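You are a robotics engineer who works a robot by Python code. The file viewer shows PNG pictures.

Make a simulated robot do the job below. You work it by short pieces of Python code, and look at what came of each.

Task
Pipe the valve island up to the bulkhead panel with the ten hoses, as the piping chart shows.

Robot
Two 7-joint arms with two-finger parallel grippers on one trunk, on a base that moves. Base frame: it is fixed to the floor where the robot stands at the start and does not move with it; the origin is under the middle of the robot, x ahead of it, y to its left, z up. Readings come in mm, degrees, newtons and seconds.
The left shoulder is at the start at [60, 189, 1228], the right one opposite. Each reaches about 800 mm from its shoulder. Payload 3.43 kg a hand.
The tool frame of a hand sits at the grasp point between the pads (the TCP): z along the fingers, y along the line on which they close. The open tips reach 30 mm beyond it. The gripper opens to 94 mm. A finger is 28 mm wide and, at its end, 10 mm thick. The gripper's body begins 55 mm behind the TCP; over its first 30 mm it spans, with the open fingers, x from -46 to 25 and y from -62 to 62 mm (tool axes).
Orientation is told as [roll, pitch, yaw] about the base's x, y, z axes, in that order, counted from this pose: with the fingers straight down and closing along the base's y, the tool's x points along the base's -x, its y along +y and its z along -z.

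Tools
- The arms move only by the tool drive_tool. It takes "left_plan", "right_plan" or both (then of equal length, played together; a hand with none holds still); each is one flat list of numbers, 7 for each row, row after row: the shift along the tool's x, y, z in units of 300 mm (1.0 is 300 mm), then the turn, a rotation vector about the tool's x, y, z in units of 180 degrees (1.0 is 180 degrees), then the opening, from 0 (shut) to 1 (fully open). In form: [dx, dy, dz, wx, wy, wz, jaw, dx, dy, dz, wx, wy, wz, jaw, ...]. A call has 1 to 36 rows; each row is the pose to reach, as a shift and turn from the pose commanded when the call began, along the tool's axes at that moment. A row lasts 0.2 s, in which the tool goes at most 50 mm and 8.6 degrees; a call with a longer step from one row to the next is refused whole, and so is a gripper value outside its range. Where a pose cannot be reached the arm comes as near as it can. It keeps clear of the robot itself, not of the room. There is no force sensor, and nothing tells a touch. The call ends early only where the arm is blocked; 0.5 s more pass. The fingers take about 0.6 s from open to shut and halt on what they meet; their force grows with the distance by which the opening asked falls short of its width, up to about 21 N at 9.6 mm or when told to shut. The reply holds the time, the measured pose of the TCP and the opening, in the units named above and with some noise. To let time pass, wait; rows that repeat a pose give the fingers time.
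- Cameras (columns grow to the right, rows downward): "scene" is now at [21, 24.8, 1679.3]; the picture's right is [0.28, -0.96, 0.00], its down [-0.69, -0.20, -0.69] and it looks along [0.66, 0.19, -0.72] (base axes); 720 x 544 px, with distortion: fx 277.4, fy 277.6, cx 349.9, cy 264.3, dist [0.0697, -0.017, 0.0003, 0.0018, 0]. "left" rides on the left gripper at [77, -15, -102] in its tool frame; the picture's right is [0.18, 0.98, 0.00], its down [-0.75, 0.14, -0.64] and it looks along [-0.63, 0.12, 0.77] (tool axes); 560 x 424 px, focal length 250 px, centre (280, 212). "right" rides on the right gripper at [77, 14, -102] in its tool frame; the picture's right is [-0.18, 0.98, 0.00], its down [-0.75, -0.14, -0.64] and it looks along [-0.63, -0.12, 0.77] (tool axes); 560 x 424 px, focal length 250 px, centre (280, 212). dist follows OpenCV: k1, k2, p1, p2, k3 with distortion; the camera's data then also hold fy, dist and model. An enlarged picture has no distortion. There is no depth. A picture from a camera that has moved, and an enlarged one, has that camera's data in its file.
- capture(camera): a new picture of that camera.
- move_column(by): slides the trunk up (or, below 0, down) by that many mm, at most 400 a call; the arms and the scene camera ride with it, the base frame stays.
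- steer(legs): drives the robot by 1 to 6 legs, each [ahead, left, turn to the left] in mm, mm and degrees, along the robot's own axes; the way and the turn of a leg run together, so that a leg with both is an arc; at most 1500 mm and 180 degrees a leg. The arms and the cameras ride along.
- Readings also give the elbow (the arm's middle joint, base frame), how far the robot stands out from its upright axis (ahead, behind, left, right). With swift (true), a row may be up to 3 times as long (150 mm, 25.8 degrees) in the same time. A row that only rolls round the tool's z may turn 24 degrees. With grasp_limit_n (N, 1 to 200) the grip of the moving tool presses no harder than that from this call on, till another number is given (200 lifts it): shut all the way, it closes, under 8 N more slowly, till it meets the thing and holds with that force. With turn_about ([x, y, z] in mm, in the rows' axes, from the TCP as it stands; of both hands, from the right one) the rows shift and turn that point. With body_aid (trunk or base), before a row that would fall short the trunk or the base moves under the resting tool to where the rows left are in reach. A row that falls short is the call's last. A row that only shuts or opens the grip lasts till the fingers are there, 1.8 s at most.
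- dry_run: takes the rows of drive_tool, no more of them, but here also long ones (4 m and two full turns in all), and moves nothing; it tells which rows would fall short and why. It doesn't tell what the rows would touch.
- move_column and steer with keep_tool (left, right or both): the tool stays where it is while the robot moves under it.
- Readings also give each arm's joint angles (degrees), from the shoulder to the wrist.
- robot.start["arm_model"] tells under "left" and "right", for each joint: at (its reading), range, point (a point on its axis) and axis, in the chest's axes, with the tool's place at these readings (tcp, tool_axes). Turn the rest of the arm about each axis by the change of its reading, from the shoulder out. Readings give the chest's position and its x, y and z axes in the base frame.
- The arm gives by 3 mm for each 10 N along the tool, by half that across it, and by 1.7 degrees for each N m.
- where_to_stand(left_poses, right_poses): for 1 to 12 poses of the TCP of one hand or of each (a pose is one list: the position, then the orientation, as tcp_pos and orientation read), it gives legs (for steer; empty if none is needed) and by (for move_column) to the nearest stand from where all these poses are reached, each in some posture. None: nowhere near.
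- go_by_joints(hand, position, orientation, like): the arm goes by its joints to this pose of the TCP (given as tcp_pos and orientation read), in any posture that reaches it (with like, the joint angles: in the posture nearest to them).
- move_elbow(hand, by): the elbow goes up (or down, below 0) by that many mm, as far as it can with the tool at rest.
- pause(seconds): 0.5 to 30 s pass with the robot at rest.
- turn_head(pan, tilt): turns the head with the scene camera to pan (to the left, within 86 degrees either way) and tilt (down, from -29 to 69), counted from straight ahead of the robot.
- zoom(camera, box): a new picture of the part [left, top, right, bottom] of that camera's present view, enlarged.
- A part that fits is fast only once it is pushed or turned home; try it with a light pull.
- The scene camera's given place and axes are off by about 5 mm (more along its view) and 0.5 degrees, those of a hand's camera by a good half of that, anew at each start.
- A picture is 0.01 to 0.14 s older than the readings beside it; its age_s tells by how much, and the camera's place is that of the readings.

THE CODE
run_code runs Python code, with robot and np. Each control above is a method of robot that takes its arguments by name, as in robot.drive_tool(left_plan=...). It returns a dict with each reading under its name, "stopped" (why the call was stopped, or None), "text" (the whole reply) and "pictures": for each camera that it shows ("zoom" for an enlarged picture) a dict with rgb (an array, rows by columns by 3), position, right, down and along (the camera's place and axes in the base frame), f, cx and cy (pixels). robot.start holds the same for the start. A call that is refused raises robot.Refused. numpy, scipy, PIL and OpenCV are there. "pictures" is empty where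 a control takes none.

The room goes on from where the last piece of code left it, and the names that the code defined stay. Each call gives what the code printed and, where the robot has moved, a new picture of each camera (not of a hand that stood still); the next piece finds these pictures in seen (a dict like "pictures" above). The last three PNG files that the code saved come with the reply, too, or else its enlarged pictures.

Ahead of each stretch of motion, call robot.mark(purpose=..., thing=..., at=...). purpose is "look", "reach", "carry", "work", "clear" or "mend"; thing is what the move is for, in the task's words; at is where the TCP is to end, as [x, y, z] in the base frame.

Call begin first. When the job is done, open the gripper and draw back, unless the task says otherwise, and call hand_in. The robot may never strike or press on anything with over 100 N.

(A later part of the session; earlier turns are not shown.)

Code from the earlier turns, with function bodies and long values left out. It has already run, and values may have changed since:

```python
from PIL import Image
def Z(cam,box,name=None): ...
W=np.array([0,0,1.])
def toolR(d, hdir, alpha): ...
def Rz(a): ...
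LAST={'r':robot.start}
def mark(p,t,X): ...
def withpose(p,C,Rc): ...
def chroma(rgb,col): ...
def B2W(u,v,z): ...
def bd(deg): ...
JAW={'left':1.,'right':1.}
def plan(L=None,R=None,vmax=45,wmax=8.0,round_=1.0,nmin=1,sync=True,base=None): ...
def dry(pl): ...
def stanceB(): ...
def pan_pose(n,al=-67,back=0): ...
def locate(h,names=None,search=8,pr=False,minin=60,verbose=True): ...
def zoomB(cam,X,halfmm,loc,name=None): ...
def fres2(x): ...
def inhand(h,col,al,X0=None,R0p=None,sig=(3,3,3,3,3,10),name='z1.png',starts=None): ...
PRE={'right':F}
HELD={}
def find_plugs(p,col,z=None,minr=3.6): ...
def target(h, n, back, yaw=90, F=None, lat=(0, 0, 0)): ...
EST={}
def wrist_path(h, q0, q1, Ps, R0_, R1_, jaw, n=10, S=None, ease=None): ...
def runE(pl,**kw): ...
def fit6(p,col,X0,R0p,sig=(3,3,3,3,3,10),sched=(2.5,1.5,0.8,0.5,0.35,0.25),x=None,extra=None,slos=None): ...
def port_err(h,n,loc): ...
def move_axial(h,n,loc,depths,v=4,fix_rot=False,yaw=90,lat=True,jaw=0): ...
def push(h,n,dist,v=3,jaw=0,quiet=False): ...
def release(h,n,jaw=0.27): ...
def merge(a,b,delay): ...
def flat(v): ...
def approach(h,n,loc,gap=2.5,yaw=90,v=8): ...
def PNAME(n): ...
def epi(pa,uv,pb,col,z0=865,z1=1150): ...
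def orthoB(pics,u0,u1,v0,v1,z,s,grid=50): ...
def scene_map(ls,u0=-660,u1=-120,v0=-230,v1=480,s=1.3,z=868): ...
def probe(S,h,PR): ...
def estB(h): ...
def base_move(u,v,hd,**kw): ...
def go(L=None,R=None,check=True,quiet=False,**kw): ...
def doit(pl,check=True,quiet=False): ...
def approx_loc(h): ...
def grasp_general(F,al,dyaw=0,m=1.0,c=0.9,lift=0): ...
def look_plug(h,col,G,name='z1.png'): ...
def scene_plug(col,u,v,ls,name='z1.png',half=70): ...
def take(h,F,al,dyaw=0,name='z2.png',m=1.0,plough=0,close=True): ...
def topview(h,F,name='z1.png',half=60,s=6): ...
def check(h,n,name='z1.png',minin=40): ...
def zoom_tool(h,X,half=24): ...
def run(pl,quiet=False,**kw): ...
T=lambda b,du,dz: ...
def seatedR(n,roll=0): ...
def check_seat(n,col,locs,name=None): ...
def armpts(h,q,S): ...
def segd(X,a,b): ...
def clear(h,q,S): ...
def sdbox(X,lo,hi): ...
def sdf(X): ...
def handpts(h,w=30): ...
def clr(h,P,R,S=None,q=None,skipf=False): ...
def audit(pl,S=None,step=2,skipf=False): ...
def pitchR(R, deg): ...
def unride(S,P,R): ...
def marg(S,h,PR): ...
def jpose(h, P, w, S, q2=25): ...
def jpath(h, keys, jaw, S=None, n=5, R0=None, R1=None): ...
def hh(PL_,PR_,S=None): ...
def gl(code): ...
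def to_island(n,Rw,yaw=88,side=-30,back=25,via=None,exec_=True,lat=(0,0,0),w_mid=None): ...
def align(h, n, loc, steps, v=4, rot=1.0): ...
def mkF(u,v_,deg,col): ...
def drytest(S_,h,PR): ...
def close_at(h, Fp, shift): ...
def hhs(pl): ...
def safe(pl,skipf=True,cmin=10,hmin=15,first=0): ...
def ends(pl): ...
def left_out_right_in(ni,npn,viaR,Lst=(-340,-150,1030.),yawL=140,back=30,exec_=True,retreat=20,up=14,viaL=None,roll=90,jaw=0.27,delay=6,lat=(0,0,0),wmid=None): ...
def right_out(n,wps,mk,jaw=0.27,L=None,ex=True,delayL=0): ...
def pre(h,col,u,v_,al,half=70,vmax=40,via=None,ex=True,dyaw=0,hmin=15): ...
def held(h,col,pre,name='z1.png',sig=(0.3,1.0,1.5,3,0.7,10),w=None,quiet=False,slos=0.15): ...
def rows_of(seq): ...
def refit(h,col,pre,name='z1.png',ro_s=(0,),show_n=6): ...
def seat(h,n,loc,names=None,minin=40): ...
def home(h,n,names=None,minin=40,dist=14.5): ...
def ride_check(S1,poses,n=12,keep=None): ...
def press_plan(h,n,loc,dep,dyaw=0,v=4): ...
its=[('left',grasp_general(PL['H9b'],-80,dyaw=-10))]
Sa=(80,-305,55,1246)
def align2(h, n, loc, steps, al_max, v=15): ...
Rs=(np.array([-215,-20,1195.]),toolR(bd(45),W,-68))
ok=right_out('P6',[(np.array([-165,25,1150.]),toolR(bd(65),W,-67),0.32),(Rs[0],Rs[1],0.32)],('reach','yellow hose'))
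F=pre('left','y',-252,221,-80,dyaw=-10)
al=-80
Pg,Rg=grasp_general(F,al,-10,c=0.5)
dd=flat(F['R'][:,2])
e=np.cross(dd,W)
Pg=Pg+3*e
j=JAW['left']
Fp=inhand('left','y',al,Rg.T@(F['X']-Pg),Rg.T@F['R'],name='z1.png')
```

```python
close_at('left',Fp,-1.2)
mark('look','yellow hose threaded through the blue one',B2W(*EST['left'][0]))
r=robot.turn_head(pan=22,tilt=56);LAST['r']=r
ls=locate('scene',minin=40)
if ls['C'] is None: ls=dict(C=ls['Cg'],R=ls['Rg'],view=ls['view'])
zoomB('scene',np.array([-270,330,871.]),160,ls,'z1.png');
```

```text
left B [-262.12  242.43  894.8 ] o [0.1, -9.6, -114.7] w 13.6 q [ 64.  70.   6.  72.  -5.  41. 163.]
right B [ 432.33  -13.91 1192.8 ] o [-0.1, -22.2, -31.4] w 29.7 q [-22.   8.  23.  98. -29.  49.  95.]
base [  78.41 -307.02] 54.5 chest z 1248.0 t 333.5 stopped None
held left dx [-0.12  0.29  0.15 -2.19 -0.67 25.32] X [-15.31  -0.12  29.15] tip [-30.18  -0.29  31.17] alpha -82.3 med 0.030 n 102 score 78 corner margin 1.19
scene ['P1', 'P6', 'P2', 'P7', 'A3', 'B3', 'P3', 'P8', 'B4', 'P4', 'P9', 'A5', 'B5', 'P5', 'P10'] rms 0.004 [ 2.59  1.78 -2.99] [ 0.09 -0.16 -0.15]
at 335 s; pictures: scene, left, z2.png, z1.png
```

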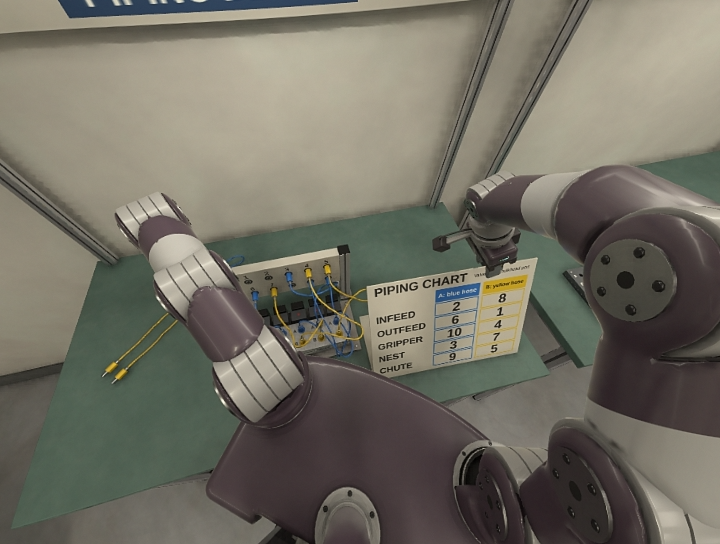

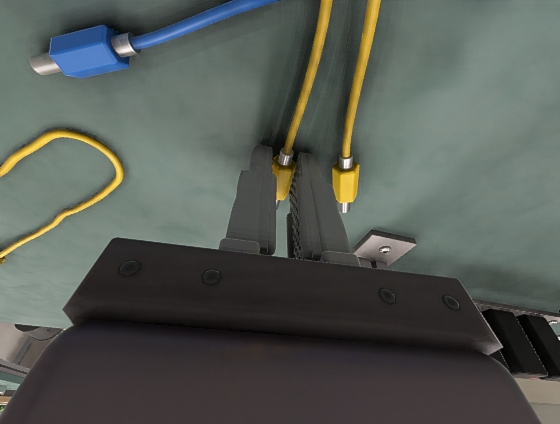

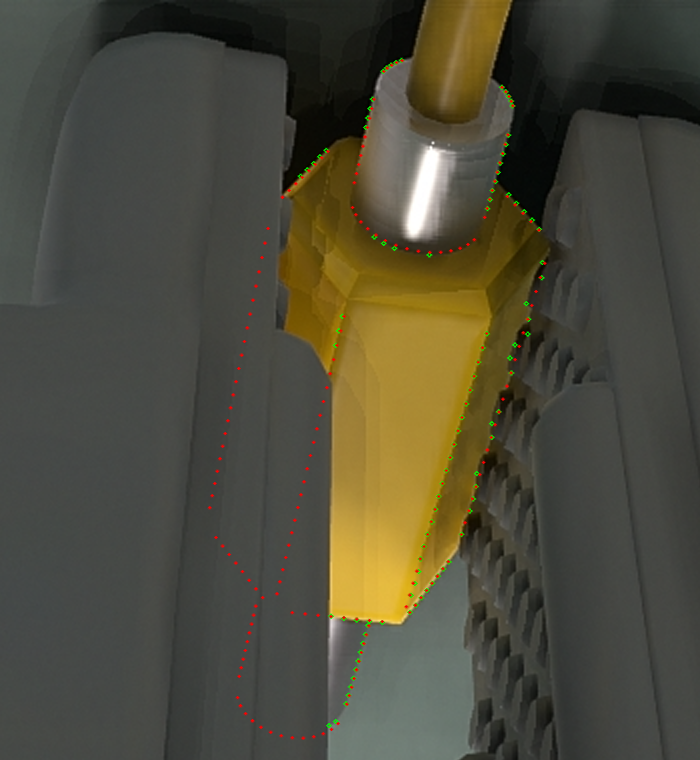

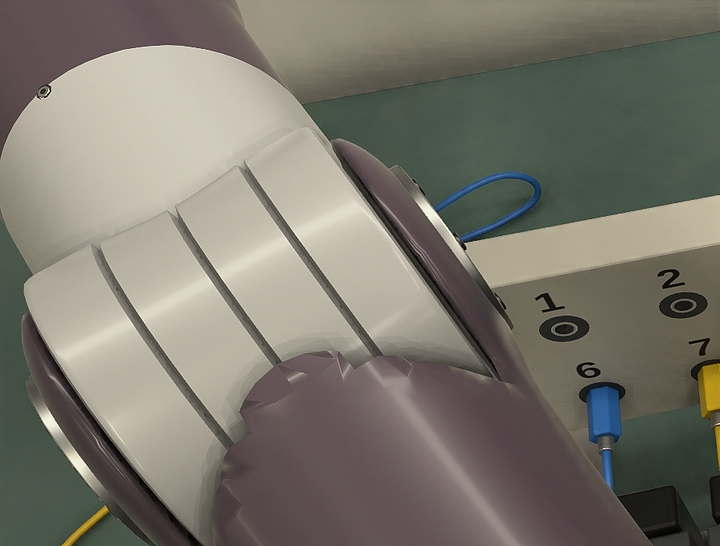

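```python
Pl0,Rl0=estB('left')
def lmap(u0=-400,u1=-150,v0=80,v1=400,name='z1.png',s=2.4):
    loc=approx_loc('left');v_=robot.capture(camera='left')['pictures']['left'];p=withpose(v_,loc['C'],loc['R'])
    Image.fromarray(orthoB([p],u0,u1,v0,v1,869,s)).save(name);return p
wp=[(Pl0+np.array([0,-8,5]),Rz(-10)@Rl0,0,8),(Pl0+np.array([-3,-55,7]),Rz(-18)@Rl0,0,14)]
pl=plan(L=wp,base={'left':(Pl0,Rl0)},round_=0.6)
if safe(pl):
    mark('work','yellow hose out from the blue one',B2W(-280,90,905));runE(pl);p=lmap();print(np.round(find_plugs(p,'y')),np.round(find_plugs(p,'b')))
```

```text
hand-hand 438 444 447 447 444 444 min 438 | left margin 9 clear 31 panel at 5 OK
dry 5 rows: every row is in reach
left B [-265.21  186.65  901.2 ] o [0.2, -9.4, -132.7] w 13.6 q [ 66.  60.  12.  86. -13.  29. 149.]
right B [ 432.31  -14.27 1192.9 ] o [-0.1, -22.2, -31.4] w 29.7 q [-22.   8.  23.  98. -29.  49.  95.]
base [  78.41 -307.02] 54.5 chest z 1248.9 t 336.4 stopped None
  err left [-2.69  1.5  -2.11] [ 0.11 -0.22  0.13]
[[-198.  187.  288.  313.]] []
at 337 s; pictures: scene, left, z1.png
```

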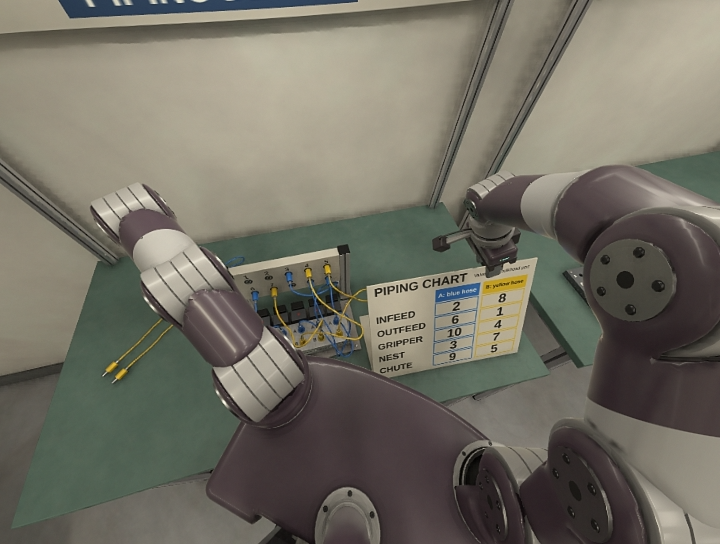

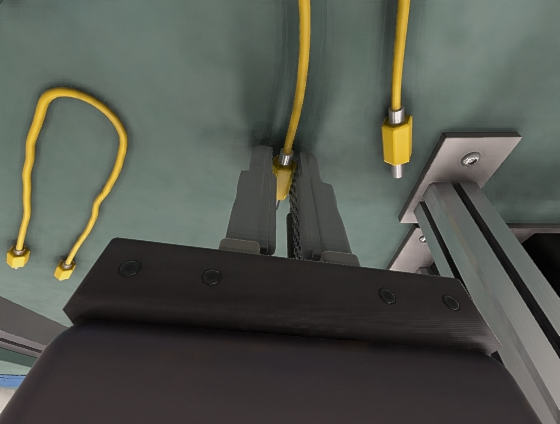

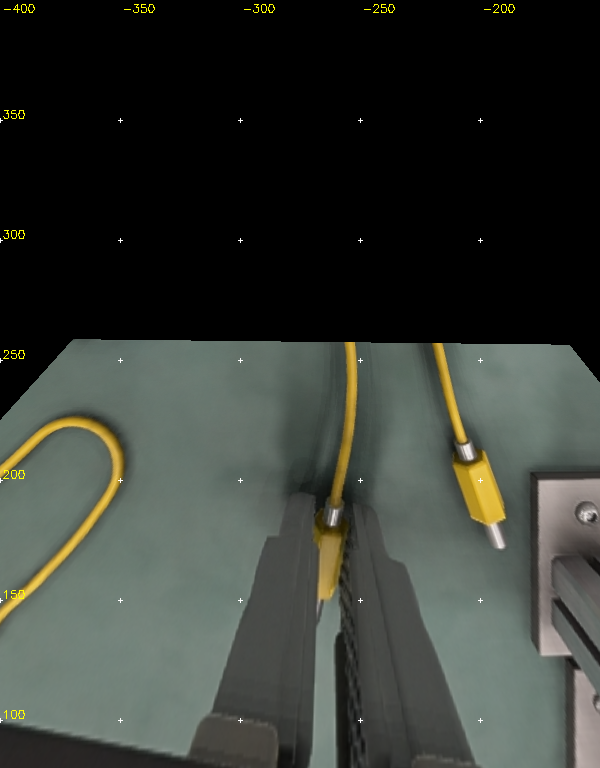

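```python
Pl0,Rl0=estB('left')
wp=[(Pl0+np.array([0,-12,1]),Rz(-12)@Rl0,0,10),(Pl0+np.array([-2,-60,2]),Rz(-18)@Rl0,0,14)]
pl=plan(L=wp,base={'left':(Pl0,Rl0)},round_=0.6)
if safe(pl):
    runE(pl);p=lmap(v0=20,v1=280);print(np.round(find_plugs(p,'y')),np.round(find_plugs(p,'b')))
    ls=locate('scene',minin=40,verbose=False);zoomB('scene',np.array([-270,310,871.]),140,ls,'z2.png');
```

```text
hand-hand 444 450 453 450 451 446 min 444 | left margin 22 clear 18 panel at 3 OK
dry 5 rows: every row is in reach
left B [-265.98  126.31  902.6 ] o [0.3, -9.4, -150.8] w 13.6 q [ 70.  52.  19.  97. -29.  17. 144.]
right B [ 432.23  -14.33 1192.9 ] o [-0.1, -22.2, -31.4] w 29.7 q [-22.   8.  23.  98. -29.  49.  95.]
base [  78.41 -307.02] 54.5 chest z 1248.9 t 338.0 stopped None
  err left [-1.46  1.16 -2.71] [-0.02 -0.33  0.05]
[] []
at 338 s; pictures: scene, left, z1.png, z2.png
```

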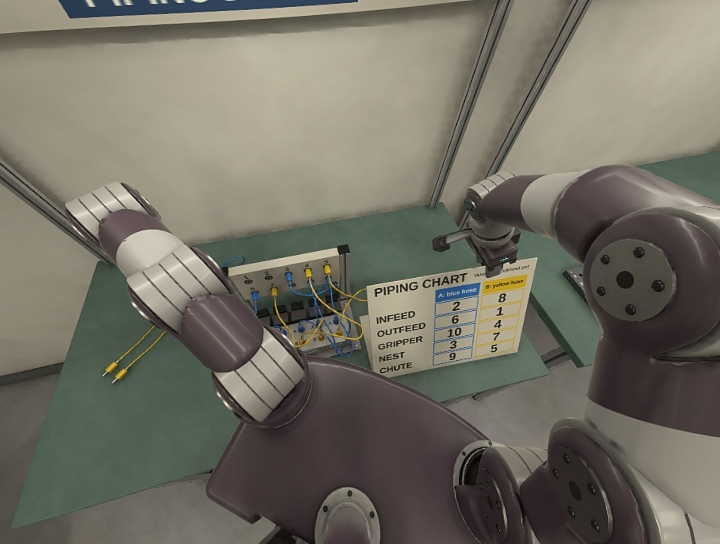

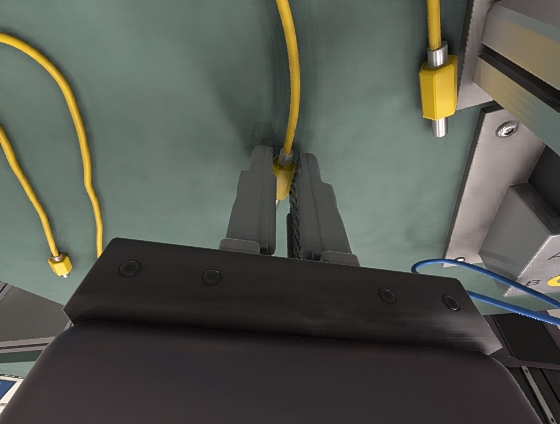

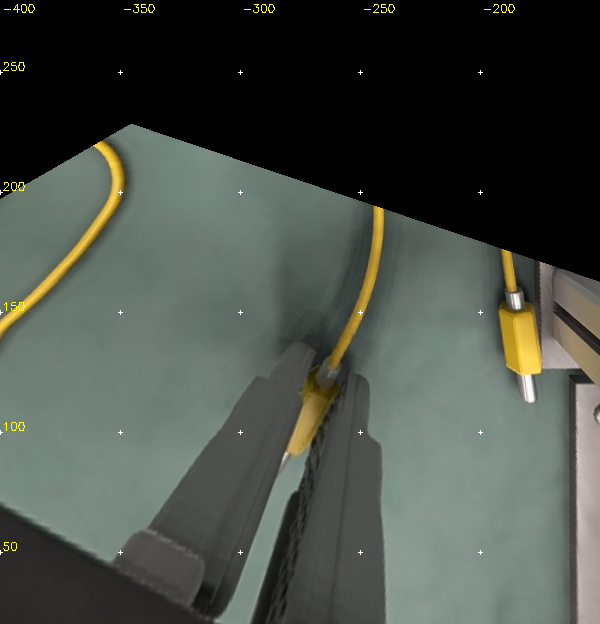

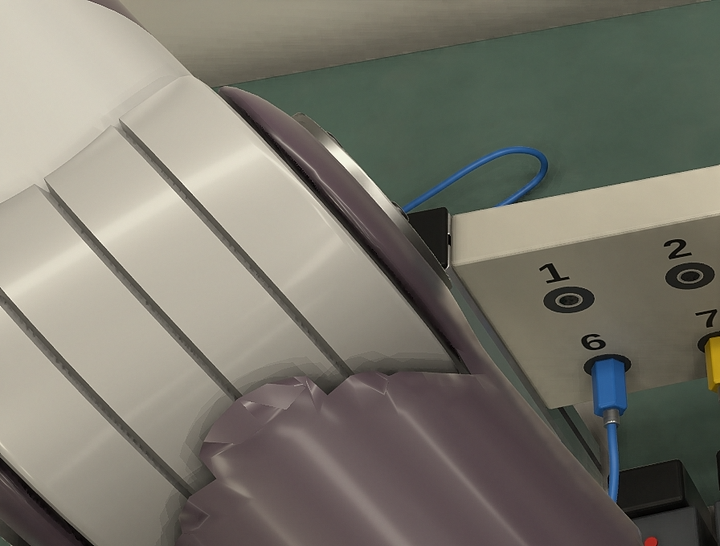

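```python
Pl0,Rl0=estB('left')
wp=[(Pl0+np.array([-10,-72,3]),Rl0,0,16),(np.array([-345,15,925.]),Rz(-8)@Rl0,0,22)]
pl=plan(L=wp,base={'left':(Pl0,Rl0)},round_=0.8)
if safe(pl):
    runE(pl);p=lmap(u0=-450,v0=-60,v1=220);print(np.round(find_plugs(p,'y')),np.round(find_plugs(p,'b')))
    ls=locate('scene',minin=40,verbose=False);zoomB('scene',np.array([-270,270,871.]),160,ls,'z2.png');
```

```text
hand-hand 446 446 446 445 444 450 457 470 483 482 min 444 | left margin 32 clear 20 panel at 0 OK
dry 9 rows: every row is in reach
left B [-347.63   17.07  923.  ] o [0.1, -9.7, -158.9] w 13.6 q [ 91.  44.  25. 102. -49.  13. 135.]
right B [ 431.72  -14.64 1192.1 ] o [0.0, -22.2, -31.4] w 29.7 q [-22.   8.  23.  98. -29.  49.  95.]
base [  78.41 -307.02] 54.5 chest z 1248.9 t 340.4 stopped None
  err left [-2.63  2.07 -2.  ] [-0.18  0.01 -0.08]
[[-356.    3.   82.  189.]] []
at 340 s; pictures: scene, left, z1.png, z2.png
```

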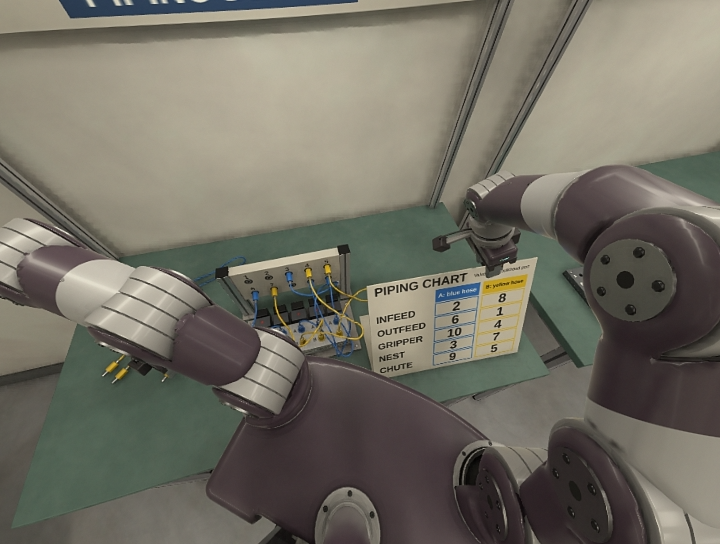

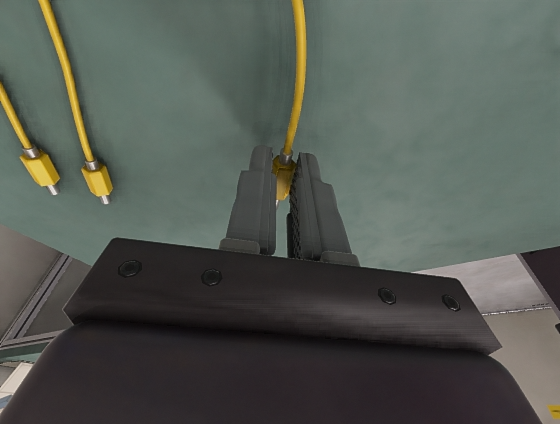

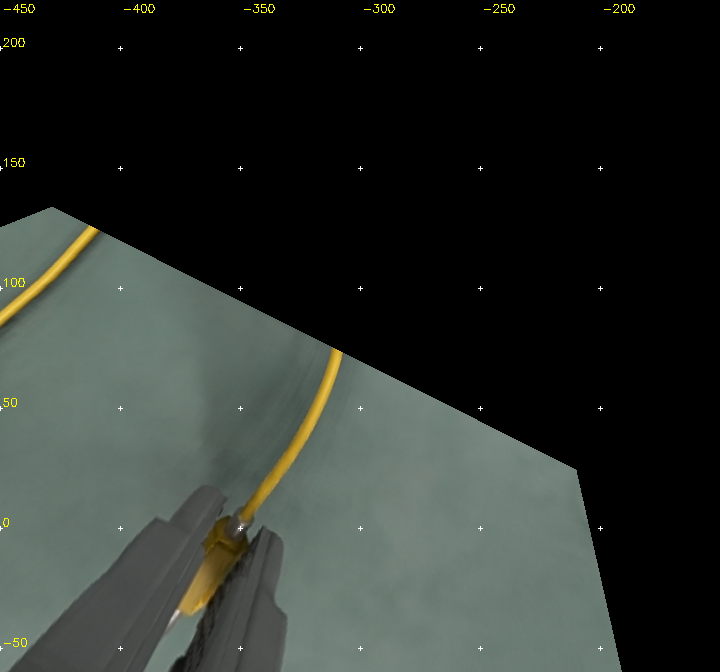

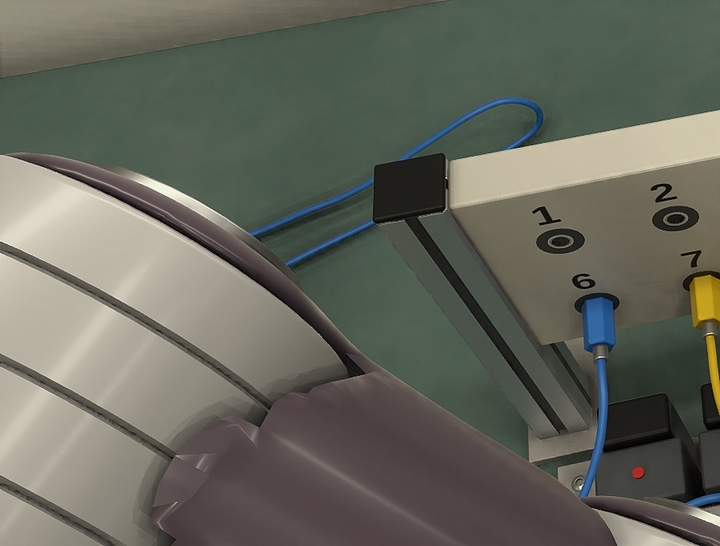

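```python
Si=(-222,-510,100,1248)
ride_check(Si,dict(left=estB('left'),right=estB('right')),9,keep='left')
for yaw in(82,86,90): print(yaw,marg(Si,'left',target('left','B2',-7,yaw=yaw)))
print(marg(Si,'right',pan_pose('P1',-78,-7)))
```

```text
78,-307,54 l(-345,15) m37 t29 r(432,-15) m8 c50
33,-318,60 l(-345,15) m36 t29 r(356,6) m8 c52
-10,-334,65 l(-345,15) m28 t29 r(279,21) m8 c47
-52,-354,71 l(-345,15) m27 t29 r(200,28) m8 c44
-92,-378,77 l(-345,15) m23 t29 r(121,27) m8 c64
-129,-406,82 l(-345,15) m21 t29 r(43,18) m8 p114
-163,-437,88 l(-345,15) m18 t29 r(-34,2) m8 p127
-194,-472,94 l(-345,15) m15 t29 r(-109,-21) m8 p147
-222,-510,100 l(-345,15) m1 t29 r(-181,-53) m8 p175
82 (np.float64(8.643566660963756), array([-62.31,  77.  ,  39.25,  40.73,  48.99, -66.34, 163.36]))
86 (np.float64(11.632541749339964), array([-63.79,  80.  ,  34.55,  40.68,  55.18, -67.01, 160.37]))
90 (np.float64(15.41054788306758), array([-65.07,  83.  ,  31.01,  38.55,  61.38, -67.59, 156.59]))
(np.float64(15.107621265028229), array([ 3.29, 56.  , -8.18, 80.38, -2.17, 39.89,  8.22]))
at 340 s; pictures: none, as the robot has not moved
```

```python
Pl0,Rl0=estB('left')
wp=[(np.array([-470,-60,945.]),Rz(-12)@Rl0,0,30),(np.array([-590,-122,955.]),Rz(-24)@Rl0,0,28)]
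pl=plan(L=wp,base={'left':(Pl0,Rl0)},round_=0.8);ok=safe(pl)
ride_check(Si,dict(left=wp[-1][:2]),6,keep='left')
if ok:
    mark('carry','yellow hose',B2W(*wp[-1][0]));runE(pl)
    ls=locate('scene',minin=40,verbose=False);zoomB('scene',np.array([-300,150,871.]),200,ls,'z2.png');
```

```text
hand-hand 481 482 487 483 494 495 513 530 546 561 574 min 481 | left margin 8 clear 110 panel at 0 OK
dry 10 rows: every row is in reach
78,-307,54 l(-590,-122) m8 t59
6,-327,63 l(-590,-122) m23 t59
-60,-358,72 l(-590,-122) m43 t59
-122,-400,81 l(-590,-122) m42 t59
-176,-451,90 l(-590,-122) m40 t59
-222,-510,100 l(-590,-122) m31 t59
left B [-592.75 -121.65  951.3 ] o [-0.1, -9.4, 177.3] w 13.6 q [121.  74.  -6.  68.  -9.  36.  40.]
right B [ 431.49  -16.18 1192.3 ] o [0.0, -22.2, -31.4] w 29.7 q [-22.   8.  23.  98. -29.  49.  95.]
base [  78.41 -307.02] 54.5 chest z 1248.7 t 343.0 stopped None
  err left [-2.75  0.35 -3.7 ] [ 0.16 -0.08  0.08]
at 343 s; pictures: scene, left, z2.png
```

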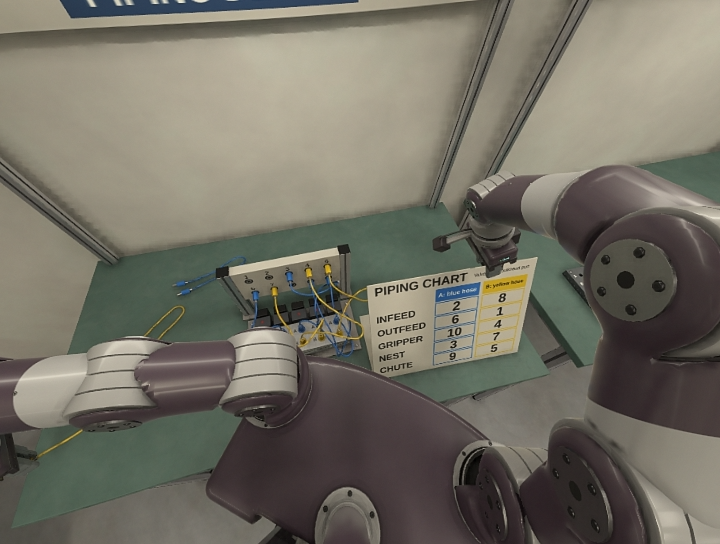

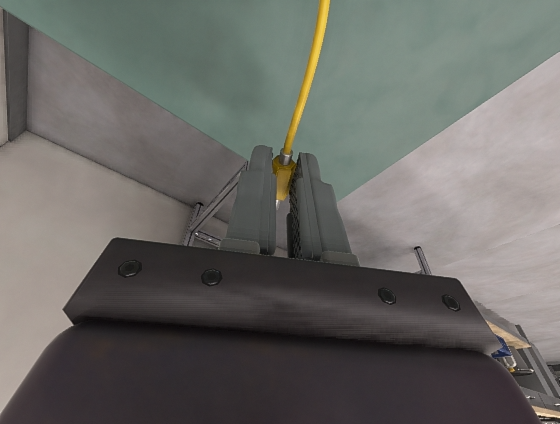

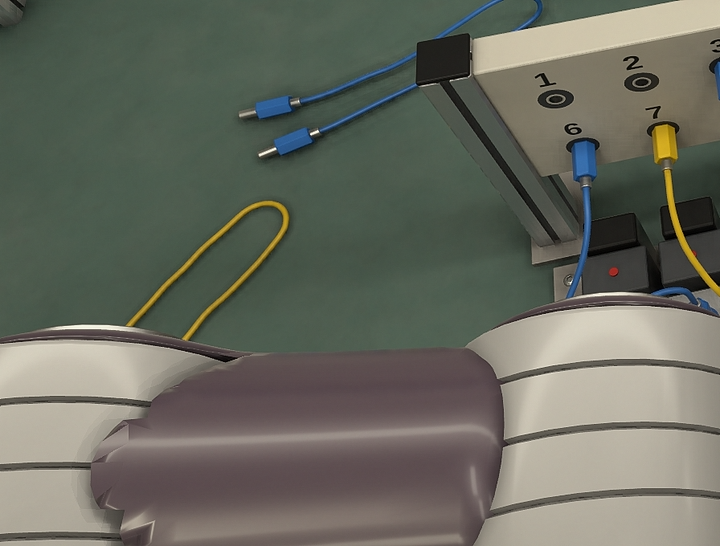

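```python
mark('reach','second plug of the yellow hose',B2W(-245,35,897))
r=base_move(*Si[:3],keep_tool='left')
ls=locate('scene',minin=40)
if ls['C'] is None: ls=dict(C=ls['Cg'],R=ls['Rg'],view=ls['view'])
p=zoomB('scene',np.array([-240,40,871.]),130,ls,'z1.png');print(np.round(find_plugs(p,'y')))
lr=locate('right',minin=30)
if lr['C'] is not None: pR=zoomB('right',np.array([-190,20,900.]),110,lr,'z2.png');print(np.round(find_plugs(pR,'y')))
```

```text
left B [-594.25 -119.4   951.8 ] o [-0.2, -9.3, 177.3] w 12.9 q [ 11.  44.  25.  88. -22.  25. 118.]
right B [-184.81  -55.06 1192.  ] o [-0.1, -22.0, 13.9] w 29.7 q [-22.   8.  23.  98. -29.  49.  95.]
base [-219.52 -513.36] 99.8 chest z 1248.9 t 351.2 stopped None
scene ['A1', 'B1', 'P1', 'P6', 'A2', 'B2', 'P2', 'P7', 'B3', 'P3', 'P8', 'B4', 'P9', 'B5'] rms 0.007 [-0.2   1.52 -3.08] [ 0.24  0.04 -0.09]
[[-222.   35.   21.  393.]]
right ['A1', 'B1', 'P1', 'P6', 'A2', 'B2', 'P7', 'A3', 'B3', 'P8', 'A4', 'B4', 'P4', 'P9', 'A5', 'B5', 'P5', 'P10'] rms 0.007 TCP [-182.42  -55.4  1194.23] | -reading [ 2.39 -0.34  2.23] [ 0.12  0.03 -0.25] | -camgiven [ 1.52 -0.07  3.12] [-0.07  0.1  -0.1 ]
[]
at 351 s; pictures: scene, right, z1.png, z2.png
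```

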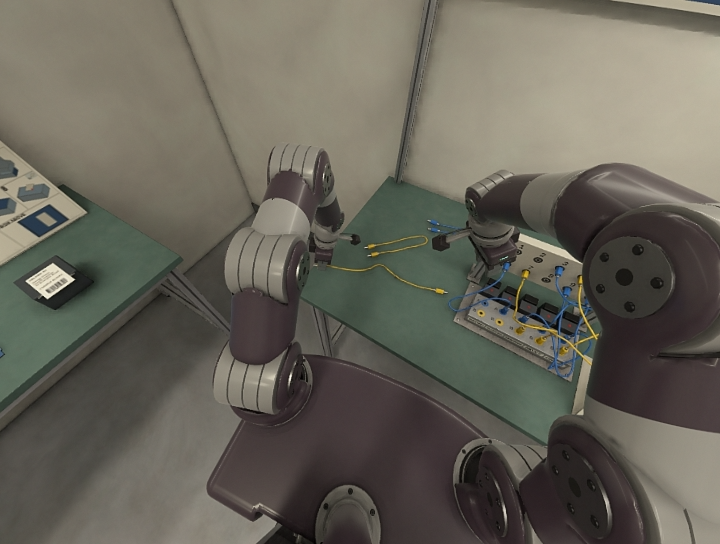

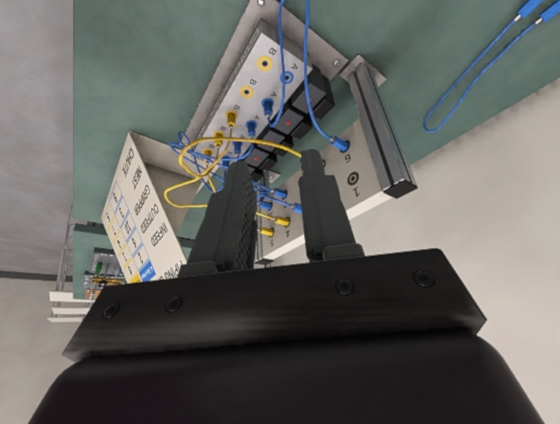

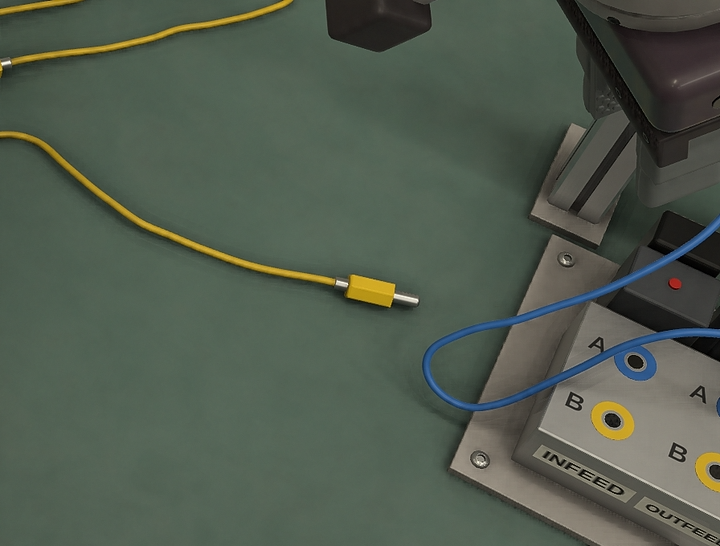

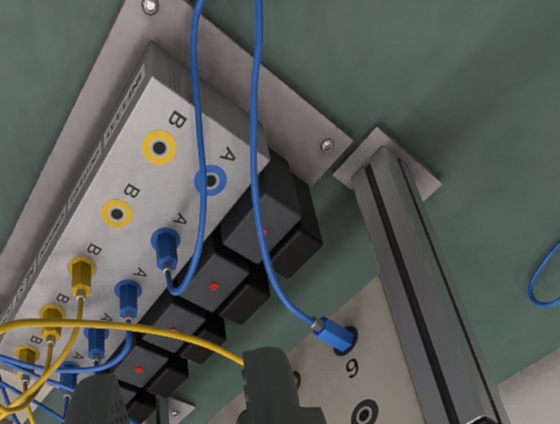

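```python
Fn=refit('left','y',PRE['left'],ro_s=(-20,-10,10,20),show_n=4)
pB=zoomB('scene',np.array([-140,20,930.]),110,ls,'z2.png')
pR2=zoomB('right',np.array([-130,20,940.]),140,lr)
m_=chroma(pB['rgb'].astype(float),'b')>0.25
from scipy import ndimage as ndi
Ft=scene_plug('y',-222,35,ls,None,half=40)
```

```text
[-0.1   0.29  0.16 -2.18 -0.19 12.97] [-15.32  -0.1   29.15] n 82 score 64 med 0.018
[-0.05 -1.62  0.58  0.42 -0.22 16.69] [-15.41  -0.05  31.11] n 87 score 64 med 0.036
[-0.05 -1.61  0.57  0.42 -0.22 16.69] [-15.4   -0.05  31.1 ] n 88 score 64 med 0.036
[-0.05 -1.63  0.56  0.49 -0.23 16.67] [-15.39  -0.05  31.11] n 91 score 64 med 0.037
tip [-30.19  -0.15  31.16] -82.27876728230703 corner margin 1.20
[[-222.   35.   20.  393.]]
X [-222.68   34.58  871.  ] deg 16.9 roll 62.9 pitch 0.0 med 0.064 [151] score 79
at 351 s; pictures: z1.png, z2.png
```

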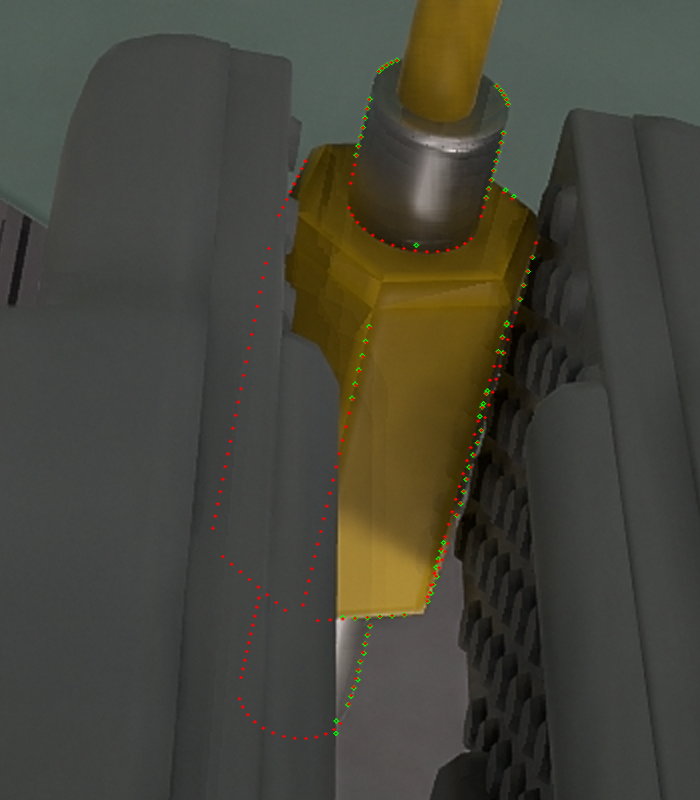

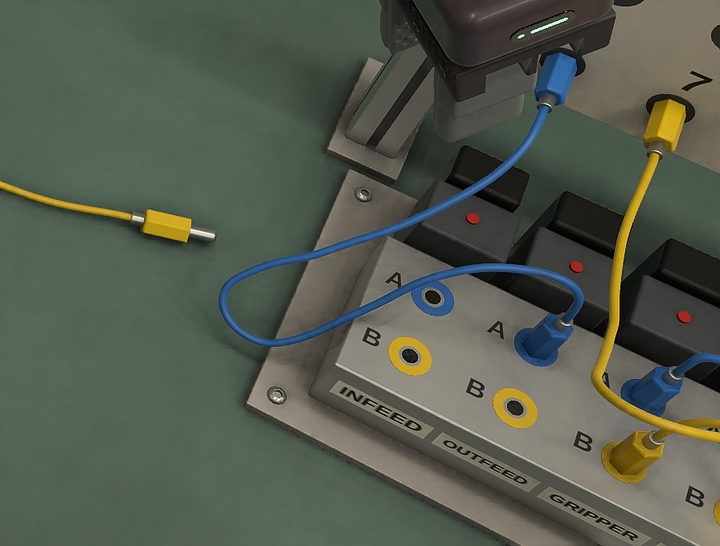

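```python
for uv in [(535,135),(500,172),(440,208),(370,237),(300,257),(250,272),(224,305),(250,338),(300,338),(360,313),(420,282),(480,268),(540,272),(578,290)]:
    print(uv,[tuple(int(a) for a in x) for x in epi(pB,uv,pR2,'b',865,1010)])
G=grasp_general(Ft,-76,lift=25);print(marg(stanceB(),'right',(G[0]-25*W,G[1])))
pl=plan(R=[(np.array([-250,5,1060.]),toolR(bd(25),W,-73),0.32),(G[0]+25*W,G[1],0.32),(G[0],G[1],0.32,18)],base={'right':estB('right')},vmax=42);ok=safe(pl)
```

```text
(535, 135) [(-102, 96, 988)]
(500, 172) [(-109, 73, 980)]
(440, 208) [(-125, 52, 961)]
(370, 237) [(-155, -14, 1006), (-146, 33, 940)]
(300, 257) [(-178, -34, 995), (-170, 16, 922)]
(250, 272) [(-193, -41, 976), (-187, 8, 902)]
(224, 305) []
(250, 338) []
(300, 338) [(-151, -7, 890)]
(360, 313) [(-133, 8, 913)]
(420, 282) [(-119, 17, 947), (-113, 40, 915)]
(480, 268) [(-107, 0, 1001), (-99, 29, 961)]
(540, 272) [(-82, 18, 993), (-76, 37, 969)]
(578, 290) [(-56, 43, 961)]
(np.float64(14.569058982613988), array([-19.89,  80.  ,  -8.91,  73.63, -21.33,  40.43, 119.72]))
hand-hand 196 183 171 161 145 134 135 140 144 min 134 | right margin 7 clear 75 panel at 8 OK
dry 8 rows: every row is in reach
at 351 s; pictures: scene
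```

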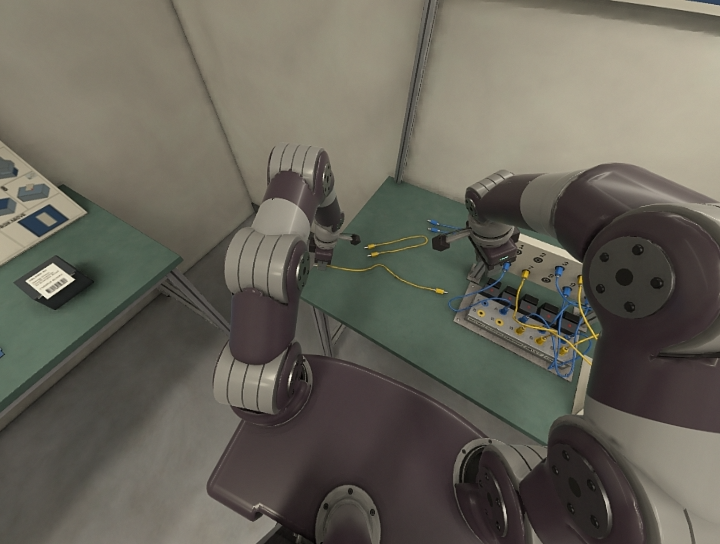

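```python
if ok:
    mark('reach','yellow hose plug',B2W(*(G[0]-25*W)));runE(pl);F=look_plug('right','y',Ft);take('right',F,-76,c=0.5)
```

```text
left B [-594.57 -119.83  952.1 ] o [-0.2, -9.3, 177.3] w 12.9 q [ 11.  43.  25.  89. -22.  25. 118.]
right B [-243.91   26.61  920.9 ] o [-0.1, -13.9, -14.3] w 29.7 q [-20.  61.  22.  57. -20.  44. 117.]
base [-219.57 -513.27] 99.8 chest z 1248.9 t 353.3 stopped None
  err right [-0.34 -1.62 -1.72] [-0.12  0.07  0.17]
X [-224.19   34.86  869.93] deg 16.8 roll -2.6 pitch -0.1 med 0.021 [180] score 144
dry 3 rows: every row is in reach
inhand right dx [-0.88 -0.74 -0.11 -0.13 -0.15  0.18] X [-14.71  -1.14  30.82] tip [-29.28  -1.16  34.4 ] alpha -76.2 med 0.020 n 174 score 141
left B [-594.43 -119.86  952.1 ] o [-0.2, -9.3, 177.3] w 12.9 q [ 11.  44.  25.  88. -22.  25. 118.]
right B [-245.39   29.8   894.1 ] o [-0.3, -14.0, -14.2] w 13.5 q [-20.  66.  22.  54. -20.  43. 118.]
base [-219.57 -513.27] 99.8 chest z 1249.0 t 354.8 stopped None
held right dx [ -0.01  -0.33  -0.36  -1.24  -0.09 -21.99] X [-14.29  -0.01  31.05] tip [-28.93  -0.03  34.31] alpha -77.4 med 0.016 n 78 score 66 corner margin 0.51
at 355 s; pictures: scene, right, z1.png, z2.png
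```

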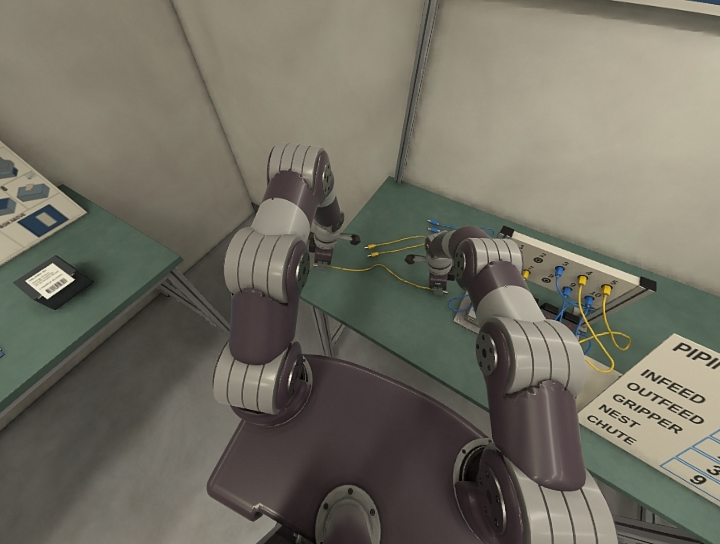

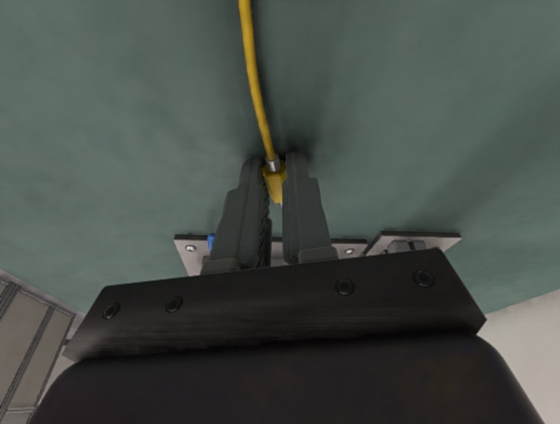

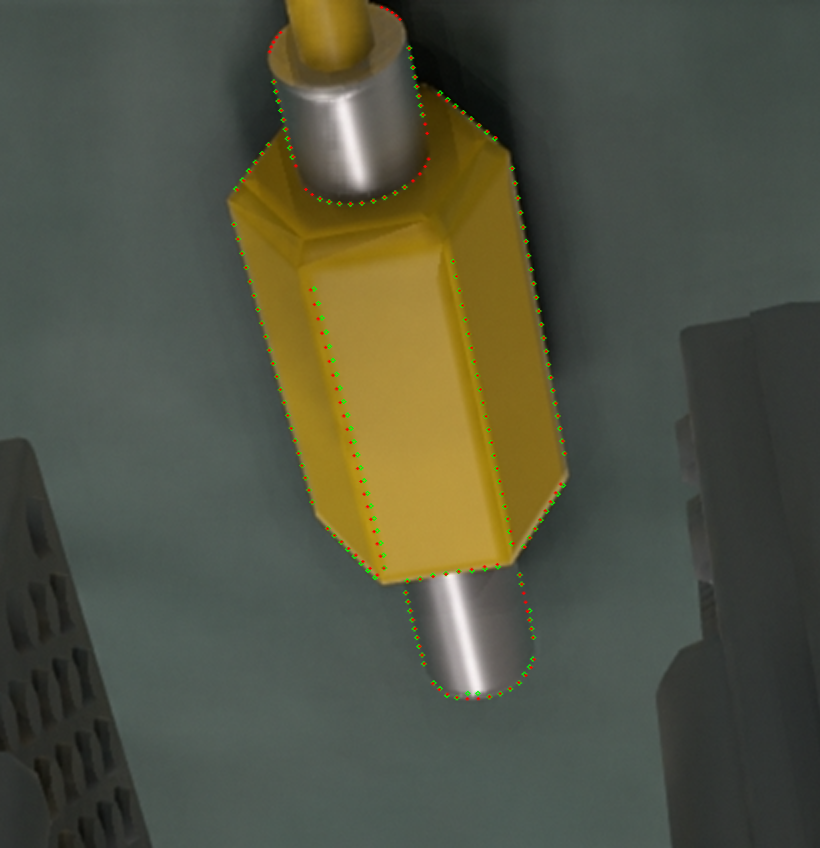

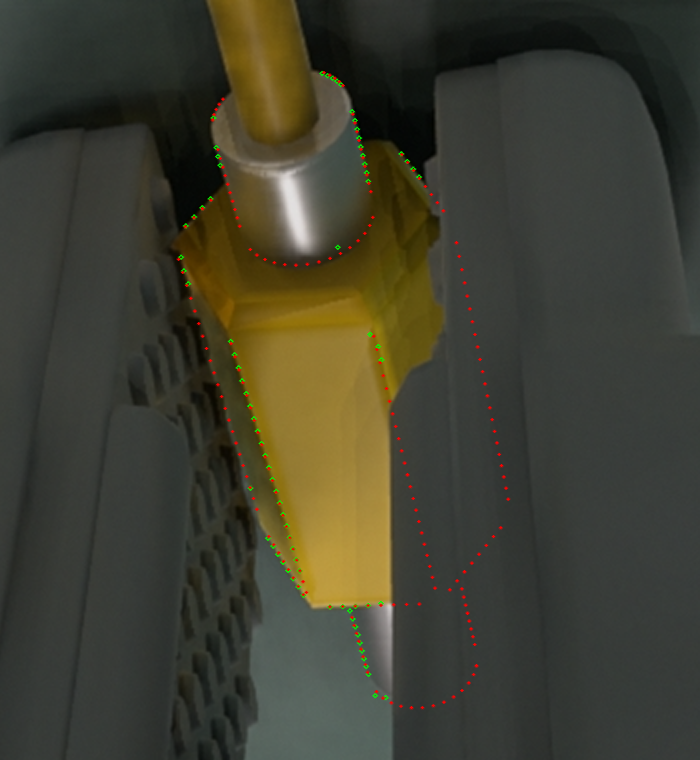

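```python
HELD['left']=held('left','y',PRE['left'],name=None)
def carry(n,yaw,wpL_keys,wpR,Pa_off=(-45,-38,30),Pb_off=(-12,-10,3),back=26,lat=(0,0,0),hmin=25,lift=None):
    Pl0,Rl0=estB('left');q0=np.array(LAST['r']['left_joint angles']);S=stanceB()
    Pi,Ri=target('left',n,back,yaw=yaw,lat=lat);Pa=Pi+np.array(Pa_off);q1=marg(S,'left',(Pa,Ri))[1];pre_=[]
    if lift is not None: Pl0=Pl0+np.array(lift);pre_=[(Pl0,Rl0,0,16)]
    wpL=pre_+jpath('left',[(Pl0,q0[4:],q0[1])]+wpL_keys+[(Pa,q1[4:],q1[1])],0,R0=Rl0,R1=Ri,n=4)+[(Pi+np.array(Pb_off),Ri,0,22),(Pi,Ri,0,12)]
    b={h:estB(h) for h in('left','right')}
    pl=plan(L=wpL,R=wpR,base=b,vmax=35,wmax=8.3,sync=False);ok=safe(pl,hmin=hmin);print('ends',ends(pl)[::2])
    if ok:
        Ph=target('left',n,-8,yaw=yaw)[0];pl2={h:list(s) for h,s in pl.items()}
        for t in(0.5,1): pl2['left'].append((Pi*(1-t)+Ph*t,Ri,0));pl2['right'].append(pl2['right'][-1])
        ok='every row' in dry(pl2)['text']
    return pl,ok
Pr0,Rr0=estB('right')
wpR=[(Pr0+np.array([-4,-2,25]),Rr0,0,14),(np.array([-235,15,1030.]),toolR(bd(30),W,-72),0,30),(np.array([-150,40,1150.]),toolR(bd(48),W,-66),0,24),(np.array([20,95,1190.]),toolR(bd(62),W,-62),0,22)]
for yaw in(86,82):
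    pl,ok=carry('B2',yaw,[((-520,-110,985),(-3,12,125),40),((-400,-105,1015),(0,-22,135),35)],wpR)
    if ok: break
audit(pl)
```

```text
held left dx [-0.44  0.16  0.27 -2.33 -0.91 16.24] X [-15.41  -0.44  29.3 ] tip [-30.28  -0.68  31.28] alpha -82.4 med 0.030 n 86 score 64 corner margin 1.31
hand-hand 150 135 118 95 68 42 28 21 18 23 36 55 75 93 106 119 135 150 161 168 175 180 min 18 | left margin 9 clear 52 table at 21 | right margin 12 clear 76 panel at 0 UNSAFE
ends [363. 307. 248. 194. 165. 153. 159. 167. 178. 195. 217.]
hand-hand 150 135 118 96 69 43 28 22 19 23 35 52 71 89 103 117 133 149 160 168 174 180 min 19 | left margin 6 clear 52 table at 21 | right margin 12 clear 76 panel at 0 UNSAFE
ends [363. 307. 249. 197. 168. 156. 161. 168. 178. 195. 217.]
left 0:m31/t58 2:m38/t79 4:m44/t95 6:m37/t107 8:m34/t106 10:m30/t100 12:m25/i95 14:m18/i60 16:m11/i58 18:m8/i47 20:m11/i29 21:m8/i26
right 0:m14/t0 2:m13/t30 4:m13/t83 6:m12/p89 8:m12/p84 10:m13/p75 12:m13/p70 14:m16/p66 16:m19/p63 18:m22/p63 20:m24/p65 21:m24/p66
hand-hand min 19 at 8
at 355 s; pictures: 3032_zoom.png
```

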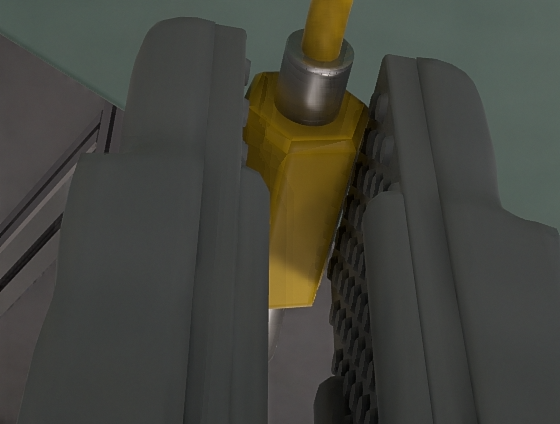

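```python
import inspect
from PIL import Image
for c,nm in (('scene','s.png'),('left','l.png'),('right','r.png')):
    r=robot.capture(camera=c);im=r['pictures'][c]['rgb'];Image.fromarray(im).resize((im.shape[1]*2,im.shape[0]*2),Image.LANCZOS).save(nm)
print(r['text'])
print(estB('left'),estB('right'))
```

```text
taken
(array([-593.73, -120.86,  954.1 ]), array([[ 0.87,  0.48, -0.14],
       [ 0.47, -0.88, -0.07],
       [-0.16, -0.  , -0.99]])) (array([-245.07,   28.55,  896.15]), array([[-0.93, -0.29,  0.23],
       [-0.28,  0.96,  0.07],
       [-0.24,  0.  , -0.97]]))
at 355 s; pictures: s.png, l.png, r.png
```

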